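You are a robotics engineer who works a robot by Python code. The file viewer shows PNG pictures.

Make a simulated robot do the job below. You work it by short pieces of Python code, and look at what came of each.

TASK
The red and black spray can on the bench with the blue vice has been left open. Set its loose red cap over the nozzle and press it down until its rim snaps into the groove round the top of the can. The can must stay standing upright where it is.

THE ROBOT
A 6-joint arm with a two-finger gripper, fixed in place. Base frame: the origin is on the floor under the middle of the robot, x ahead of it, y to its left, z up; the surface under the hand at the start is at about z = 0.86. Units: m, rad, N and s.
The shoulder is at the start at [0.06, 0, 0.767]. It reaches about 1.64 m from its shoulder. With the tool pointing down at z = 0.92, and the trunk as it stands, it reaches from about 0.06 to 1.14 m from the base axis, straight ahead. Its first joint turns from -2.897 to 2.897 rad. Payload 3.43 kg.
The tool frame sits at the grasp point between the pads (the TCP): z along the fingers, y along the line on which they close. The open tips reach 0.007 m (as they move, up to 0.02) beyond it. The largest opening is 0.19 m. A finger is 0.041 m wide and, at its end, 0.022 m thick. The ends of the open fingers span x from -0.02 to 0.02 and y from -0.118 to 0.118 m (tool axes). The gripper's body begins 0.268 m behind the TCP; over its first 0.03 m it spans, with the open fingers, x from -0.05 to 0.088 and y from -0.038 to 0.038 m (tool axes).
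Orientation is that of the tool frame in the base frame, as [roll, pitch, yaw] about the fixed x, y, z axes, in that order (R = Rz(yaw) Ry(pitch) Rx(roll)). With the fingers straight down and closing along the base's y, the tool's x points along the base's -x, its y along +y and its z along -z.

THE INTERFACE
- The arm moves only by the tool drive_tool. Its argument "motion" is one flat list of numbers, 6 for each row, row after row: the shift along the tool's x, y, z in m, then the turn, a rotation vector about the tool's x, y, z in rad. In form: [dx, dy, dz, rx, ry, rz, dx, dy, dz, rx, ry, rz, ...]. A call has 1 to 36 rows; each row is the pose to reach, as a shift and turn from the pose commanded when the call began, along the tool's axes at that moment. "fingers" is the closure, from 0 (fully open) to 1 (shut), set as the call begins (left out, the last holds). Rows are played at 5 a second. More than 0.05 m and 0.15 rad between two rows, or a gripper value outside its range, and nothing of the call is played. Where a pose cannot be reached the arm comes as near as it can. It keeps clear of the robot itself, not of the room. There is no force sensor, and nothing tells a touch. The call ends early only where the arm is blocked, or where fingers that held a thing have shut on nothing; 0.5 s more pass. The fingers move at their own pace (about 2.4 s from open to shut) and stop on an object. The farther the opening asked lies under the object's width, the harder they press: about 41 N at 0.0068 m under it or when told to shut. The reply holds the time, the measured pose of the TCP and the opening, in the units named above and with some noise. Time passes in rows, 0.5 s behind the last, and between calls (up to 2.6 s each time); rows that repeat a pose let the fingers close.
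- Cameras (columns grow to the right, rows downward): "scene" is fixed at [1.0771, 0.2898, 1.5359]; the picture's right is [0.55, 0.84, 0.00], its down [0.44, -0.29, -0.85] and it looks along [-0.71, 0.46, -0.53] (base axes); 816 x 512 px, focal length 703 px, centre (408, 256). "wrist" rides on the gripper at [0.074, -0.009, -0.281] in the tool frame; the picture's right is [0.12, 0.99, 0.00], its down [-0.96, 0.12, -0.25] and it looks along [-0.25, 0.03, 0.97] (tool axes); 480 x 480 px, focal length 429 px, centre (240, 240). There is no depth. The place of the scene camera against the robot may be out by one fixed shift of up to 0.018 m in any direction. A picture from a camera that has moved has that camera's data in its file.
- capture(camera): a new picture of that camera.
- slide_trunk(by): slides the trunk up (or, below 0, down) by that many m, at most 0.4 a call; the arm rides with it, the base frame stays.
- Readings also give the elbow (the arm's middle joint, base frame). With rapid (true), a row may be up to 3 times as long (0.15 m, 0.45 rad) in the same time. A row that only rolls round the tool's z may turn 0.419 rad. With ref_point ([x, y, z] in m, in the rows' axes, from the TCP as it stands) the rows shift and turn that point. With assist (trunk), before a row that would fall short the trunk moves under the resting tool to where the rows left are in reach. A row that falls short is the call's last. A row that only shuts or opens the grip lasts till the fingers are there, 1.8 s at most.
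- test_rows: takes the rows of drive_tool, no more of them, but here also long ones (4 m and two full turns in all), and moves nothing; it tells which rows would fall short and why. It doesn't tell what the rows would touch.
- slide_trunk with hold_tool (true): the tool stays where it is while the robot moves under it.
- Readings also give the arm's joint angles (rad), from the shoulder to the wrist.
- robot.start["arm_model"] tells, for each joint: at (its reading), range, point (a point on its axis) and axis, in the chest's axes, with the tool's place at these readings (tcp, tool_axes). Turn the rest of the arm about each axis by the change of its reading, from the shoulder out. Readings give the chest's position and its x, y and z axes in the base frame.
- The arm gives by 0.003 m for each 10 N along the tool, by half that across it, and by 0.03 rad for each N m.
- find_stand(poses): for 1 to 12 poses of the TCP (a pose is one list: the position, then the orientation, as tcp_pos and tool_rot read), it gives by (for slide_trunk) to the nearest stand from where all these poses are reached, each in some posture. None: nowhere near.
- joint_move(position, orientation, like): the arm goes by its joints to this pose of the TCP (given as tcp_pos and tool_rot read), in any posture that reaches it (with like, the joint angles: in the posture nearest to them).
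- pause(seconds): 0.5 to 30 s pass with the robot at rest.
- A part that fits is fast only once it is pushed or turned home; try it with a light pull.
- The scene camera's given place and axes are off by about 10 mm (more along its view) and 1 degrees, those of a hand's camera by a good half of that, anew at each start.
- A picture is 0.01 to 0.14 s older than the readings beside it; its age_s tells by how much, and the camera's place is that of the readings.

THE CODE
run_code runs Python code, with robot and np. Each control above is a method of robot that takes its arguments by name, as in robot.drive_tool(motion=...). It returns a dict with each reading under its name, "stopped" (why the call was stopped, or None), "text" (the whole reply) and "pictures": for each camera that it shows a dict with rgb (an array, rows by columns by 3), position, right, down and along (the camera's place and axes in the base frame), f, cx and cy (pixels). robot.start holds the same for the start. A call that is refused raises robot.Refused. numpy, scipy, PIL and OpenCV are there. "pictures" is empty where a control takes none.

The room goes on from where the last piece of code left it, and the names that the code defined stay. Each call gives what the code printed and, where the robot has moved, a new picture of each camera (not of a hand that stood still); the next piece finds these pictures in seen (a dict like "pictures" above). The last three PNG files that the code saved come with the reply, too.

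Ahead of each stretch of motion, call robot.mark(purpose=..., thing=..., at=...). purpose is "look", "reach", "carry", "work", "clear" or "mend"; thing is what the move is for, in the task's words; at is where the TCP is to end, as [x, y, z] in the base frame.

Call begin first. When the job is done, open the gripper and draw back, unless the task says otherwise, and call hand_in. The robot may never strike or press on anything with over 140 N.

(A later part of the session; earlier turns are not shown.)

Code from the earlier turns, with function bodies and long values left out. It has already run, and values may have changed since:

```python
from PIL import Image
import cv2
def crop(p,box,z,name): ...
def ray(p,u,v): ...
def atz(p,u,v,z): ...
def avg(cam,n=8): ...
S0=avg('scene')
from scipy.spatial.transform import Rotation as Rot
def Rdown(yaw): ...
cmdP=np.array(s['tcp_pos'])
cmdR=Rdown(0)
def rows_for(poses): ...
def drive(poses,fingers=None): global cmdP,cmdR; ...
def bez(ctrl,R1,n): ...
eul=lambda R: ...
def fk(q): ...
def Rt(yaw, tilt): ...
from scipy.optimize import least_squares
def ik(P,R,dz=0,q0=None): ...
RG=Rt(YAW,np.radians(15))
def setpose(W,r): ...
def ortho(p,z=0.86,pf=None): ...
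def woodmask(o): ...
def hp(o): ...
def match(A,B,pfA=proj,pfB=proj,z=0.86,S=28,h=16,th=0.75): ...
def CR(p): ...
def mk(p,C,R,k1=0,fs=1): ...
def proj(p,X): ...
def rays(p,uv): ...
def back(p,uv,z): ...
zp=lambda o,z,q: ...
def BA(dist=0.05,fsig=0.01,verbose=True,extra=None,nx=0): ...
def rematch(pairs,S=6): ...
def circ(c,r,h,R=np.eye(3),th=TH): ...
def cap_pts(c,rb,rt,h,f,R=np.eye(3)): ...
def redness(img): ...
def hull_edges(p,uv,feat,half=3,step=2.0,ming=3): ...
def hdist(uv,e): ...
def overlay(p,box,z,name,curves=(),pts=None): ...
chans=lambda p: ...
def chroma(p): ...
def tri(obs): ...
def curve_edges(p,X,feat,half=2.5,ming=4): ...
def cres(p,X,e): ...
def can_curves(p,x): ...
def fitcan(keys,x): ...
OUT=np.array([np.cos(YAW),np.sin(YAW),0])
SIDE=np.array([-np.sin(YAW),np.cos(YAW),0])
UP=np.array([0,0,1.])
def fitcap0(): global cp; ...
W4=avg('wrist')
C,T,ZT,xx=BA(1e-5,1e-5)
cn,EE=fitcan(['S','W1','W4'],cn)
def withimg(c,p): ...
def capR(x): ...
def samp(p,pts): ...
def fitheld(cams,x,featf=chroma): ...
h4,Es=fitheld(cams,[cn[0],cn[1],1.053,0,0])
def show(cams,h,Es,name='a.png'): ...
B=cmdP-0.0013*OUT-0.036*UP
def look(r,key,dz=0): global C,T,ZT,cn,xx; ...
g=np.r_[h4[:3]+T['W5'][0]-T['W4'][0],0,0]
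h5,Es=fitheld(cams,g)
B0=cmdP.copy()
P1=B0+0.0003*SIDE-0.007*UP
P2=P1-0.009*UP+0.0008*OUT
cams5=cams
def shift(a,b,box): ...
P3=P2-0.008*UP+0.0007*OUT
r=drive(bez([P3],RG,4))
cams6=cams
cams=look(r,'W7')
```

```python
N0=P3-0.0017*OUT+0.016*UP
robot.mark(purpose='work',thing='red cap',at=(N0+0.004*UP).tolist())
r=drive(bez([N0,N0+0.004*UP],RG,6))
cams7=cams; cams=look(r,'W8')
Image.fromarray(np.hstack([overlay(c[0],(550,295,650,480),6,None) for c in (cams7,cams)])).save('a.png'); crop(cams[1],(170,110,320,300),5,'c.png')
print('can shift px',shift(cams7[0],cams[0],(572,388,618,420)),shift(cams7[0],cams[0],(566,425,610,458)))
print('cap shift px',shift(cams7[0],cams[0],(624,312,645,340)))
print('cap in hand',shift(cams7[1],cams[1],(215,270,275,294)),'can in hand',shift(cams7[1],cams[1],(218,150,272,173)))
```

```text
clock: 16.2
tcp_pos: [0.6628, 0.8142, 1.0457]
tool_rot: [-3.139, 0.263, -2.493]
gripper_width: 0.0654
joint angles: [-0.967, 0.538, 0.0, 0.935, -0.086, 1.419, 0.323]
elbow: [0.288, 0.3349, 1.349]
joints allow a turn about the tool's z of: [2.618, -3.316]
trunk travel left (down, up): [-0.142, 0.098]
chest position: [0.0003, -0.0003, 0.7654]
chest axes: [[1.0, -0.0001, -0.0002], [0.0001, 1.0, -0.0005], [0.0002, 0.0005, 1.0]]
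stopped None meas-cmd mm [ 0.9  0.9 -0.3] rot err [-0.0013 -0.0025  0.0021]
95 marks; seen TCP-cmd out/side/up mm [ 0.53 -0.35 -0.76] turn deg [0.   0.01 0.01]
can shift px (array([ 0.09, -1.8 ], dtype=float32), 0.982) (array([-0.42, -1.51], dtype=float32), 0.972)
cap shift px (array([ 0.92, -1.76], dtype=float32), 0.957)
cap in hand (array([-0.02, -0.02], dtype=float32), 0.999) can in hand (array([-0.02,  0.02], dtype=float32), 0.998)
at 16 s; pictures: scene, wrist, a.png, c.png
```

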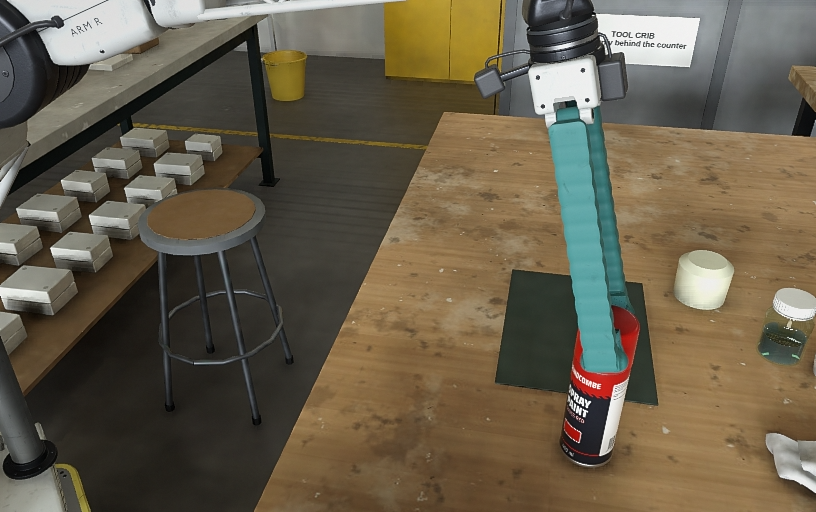

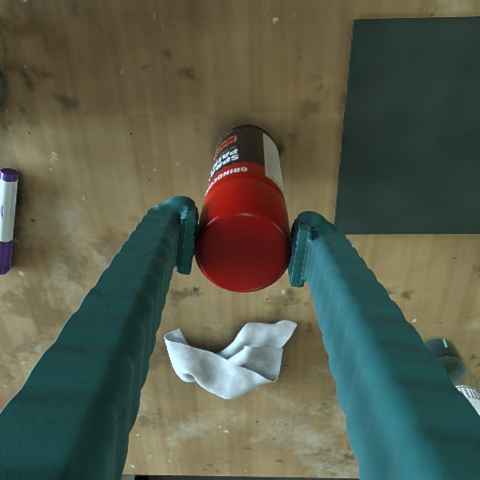

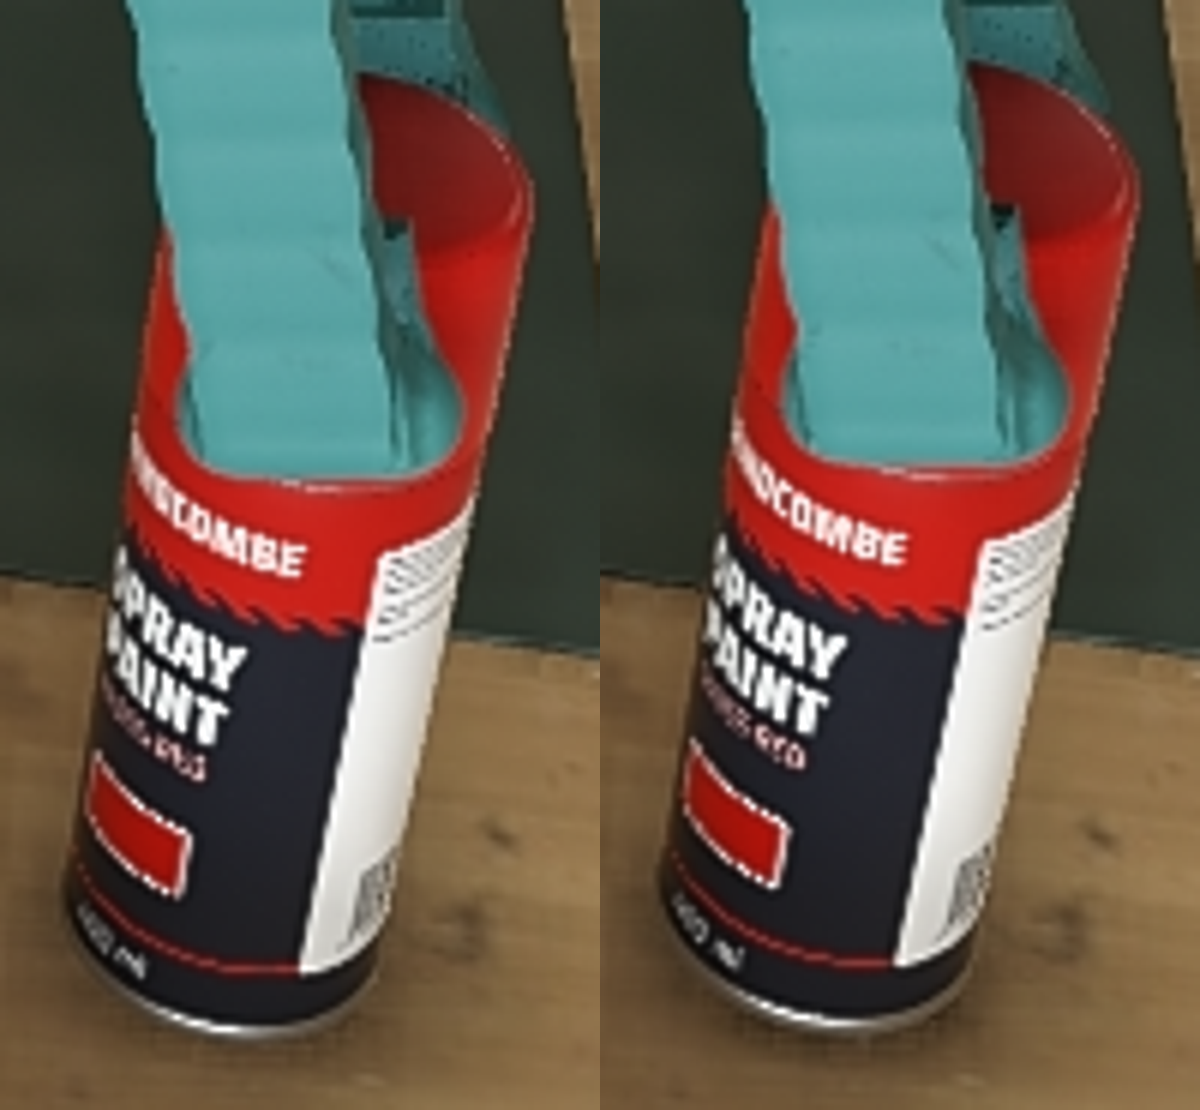

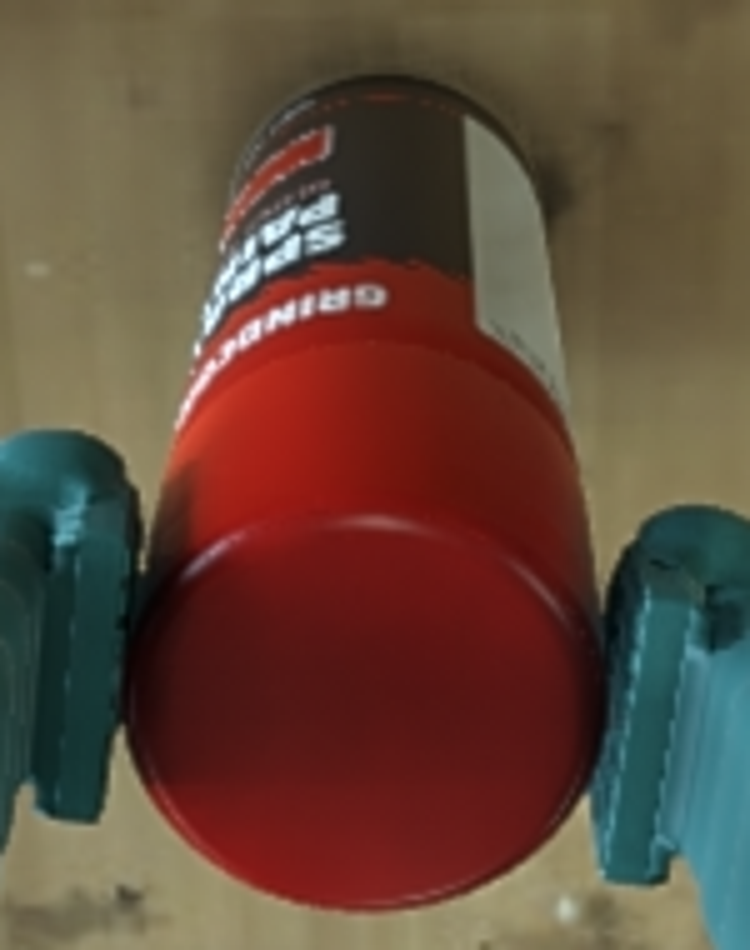

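```python
N1=N0-0.0005*UP-0.0004*OUT
robot.mark(purpose='work',thing='red cap',at=N1.tolist())
r=drive(bez([N1],RG,3))
Z=N1-RG[:,2]*0.12-0.07*OUT+0.02*UP
robot.mark(purpose='clear',thing='red cap',at=Z.tolist())
r=drive([(cmdP,cmdR)],fingers=0.48)
assert r['gripper_width']>0.088
path=bez([N1-RG[:,2]*0.09,Z],RG,8)
t=robot.test_rows(motion=rows_for(path))['text']; assert 'every row' in t,t
r=drive(path,fingers=0.0)
S9=avg('scene'); W9=avg('wrist')
crop(S9,(545,295,660,480),6,'a.png'); crop(W9,(170,130,310,330),5,'b.png')
print('can shift px',shift(S0,S9,(572,388,618,420)),shift(S0,S9,(566,425,610,458)))
```

```text
clock: 17.1
tcp_pos: [0.6621, 0.8128, 1.0412]
tool_rot: [3.139, 0.267, -2.492]
gripper_width: 0.0654
joint angles: [-0.965, 0.532, 0.0, 0.953, -0.082, 1.403, 0.323]
elbow: [0.288, 0.3298, 1.3525]
joints allow a turn about the tool's z of: [2.618, -3.316]
trunk travel left (down, up): [-0.142, 0.098]
chest position: [0.0003, -0.0004, 0.7656]
chest axes: [[1.0, 0.0001, -0.0001], [-0.0001, 1.0, -0.0003], [0.0001, 0.0003, 1.0]]
stopped None meas-cmd mm [ 0.5 -0.2 -0.3] rot err [ 0.0051 -0.0026  0.0045]
clock: 18.1
tcp_pos: [0.6621, 0.8131, 1.0409]
tool_rot: [3.141, 0.267, -2.492]
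gripper_width: 0.0987
joint angles: [-0.967, 0.532, 0.0, 0.955, -0.084, 1.401, 0.323]
elbow: [0.2864, 0.331, 1.3516]
joints allow a turn about the tool's z of: [2.618, -3.316]
trunk travel left (down, up): [-0.142, 0.098]
chest position: [0.0003, -0.0004, 0.7656]
chest axes: [[1.0, 0.0, -0.0001], [0.0, 1.0, -0.0004], [0.0001, 0.0004, 1.0]]
stopped None meas-cmd mm [ 0.5  0.1 -0.6] rot err [ 0.0036 -0.0038  0.004 ]
clock: 20.1
tcp_pos: [0.5787, 0.7506, 1.1778]
tool_rot: [-3.136, 0.263, -2.494]
gripper_width: 0.1898
joint angles: [-1.009, 0.417, 0.0, 0.88, -0.096, 1.599, 0.346]
elbow: [0.2356, 0.2814, 1.3933]
joints allow a turn about the tool's z of: [2.618, -3.316]
trunk travel left (down, up): [-0.142, 0.098]
chest position: [0.0002, -0.0005, 0.7655]
chest axes: [[1.0, 0.0, 0.0], [0.0, 1.0, -0.0003], [0.0, 0.0003, 1.0]]
stopped None meas-cmd mm [-2.2 -1.6  0.4] rot err [-0.0036 -0.0042  0.0004]
can shift px (array([-0.7 ,  0.22], dtype=float32), 0.974) (array([-0.69,  0.2 ], dtype=float32), 0.985)
at 20 s; pictures: scene, wrist, a.png, b.png
```

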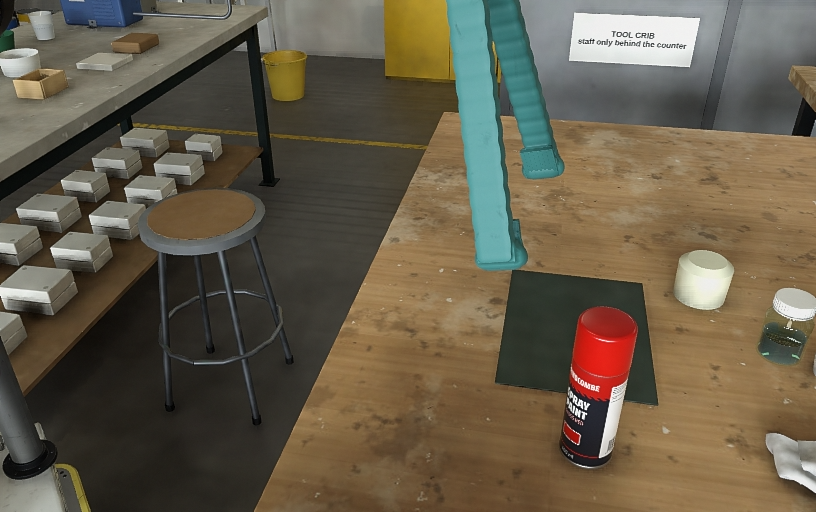

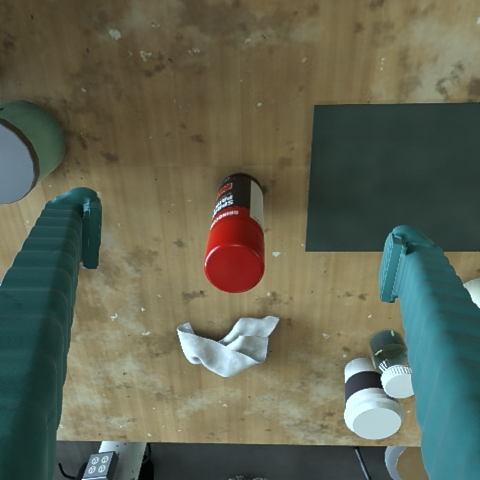

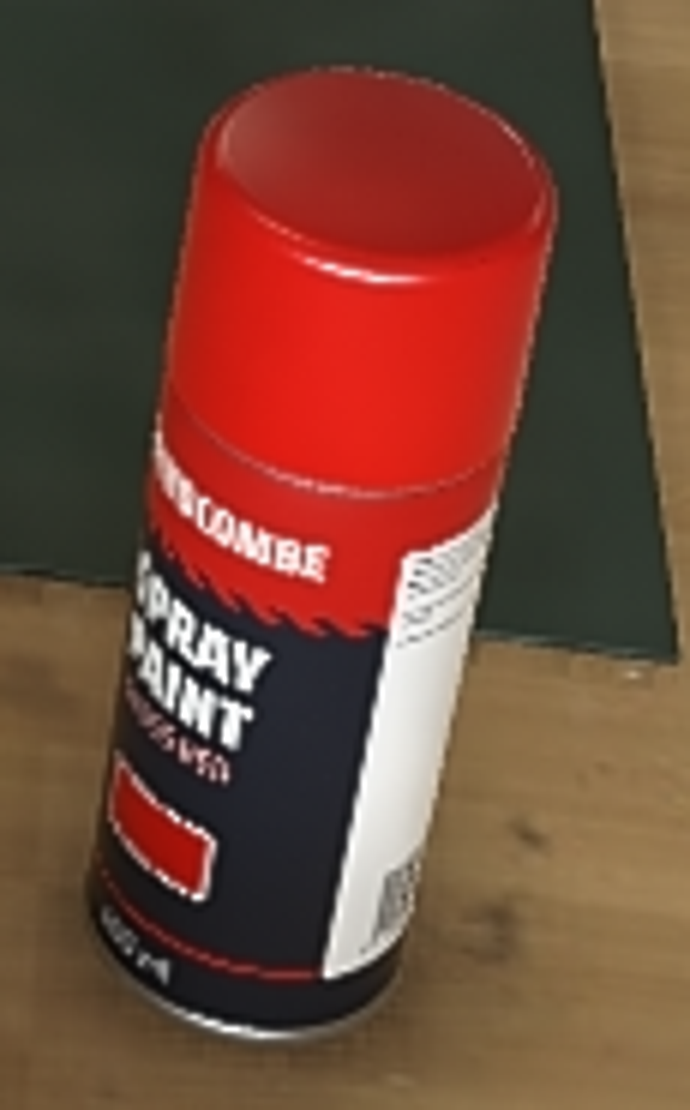

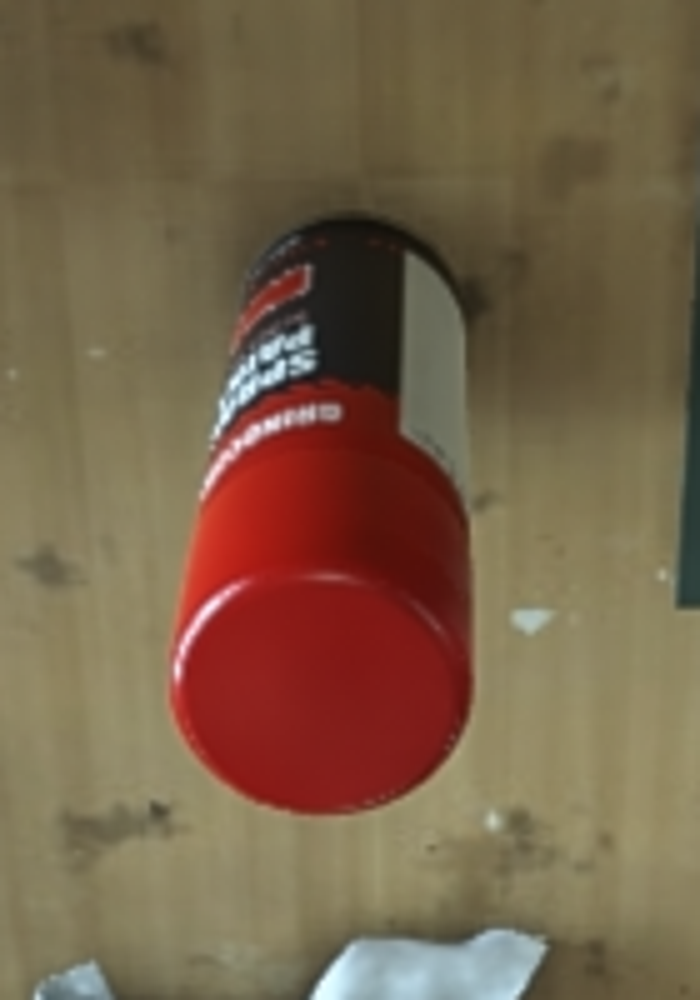

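Request:
hand_in()

```text
Handed in.
```

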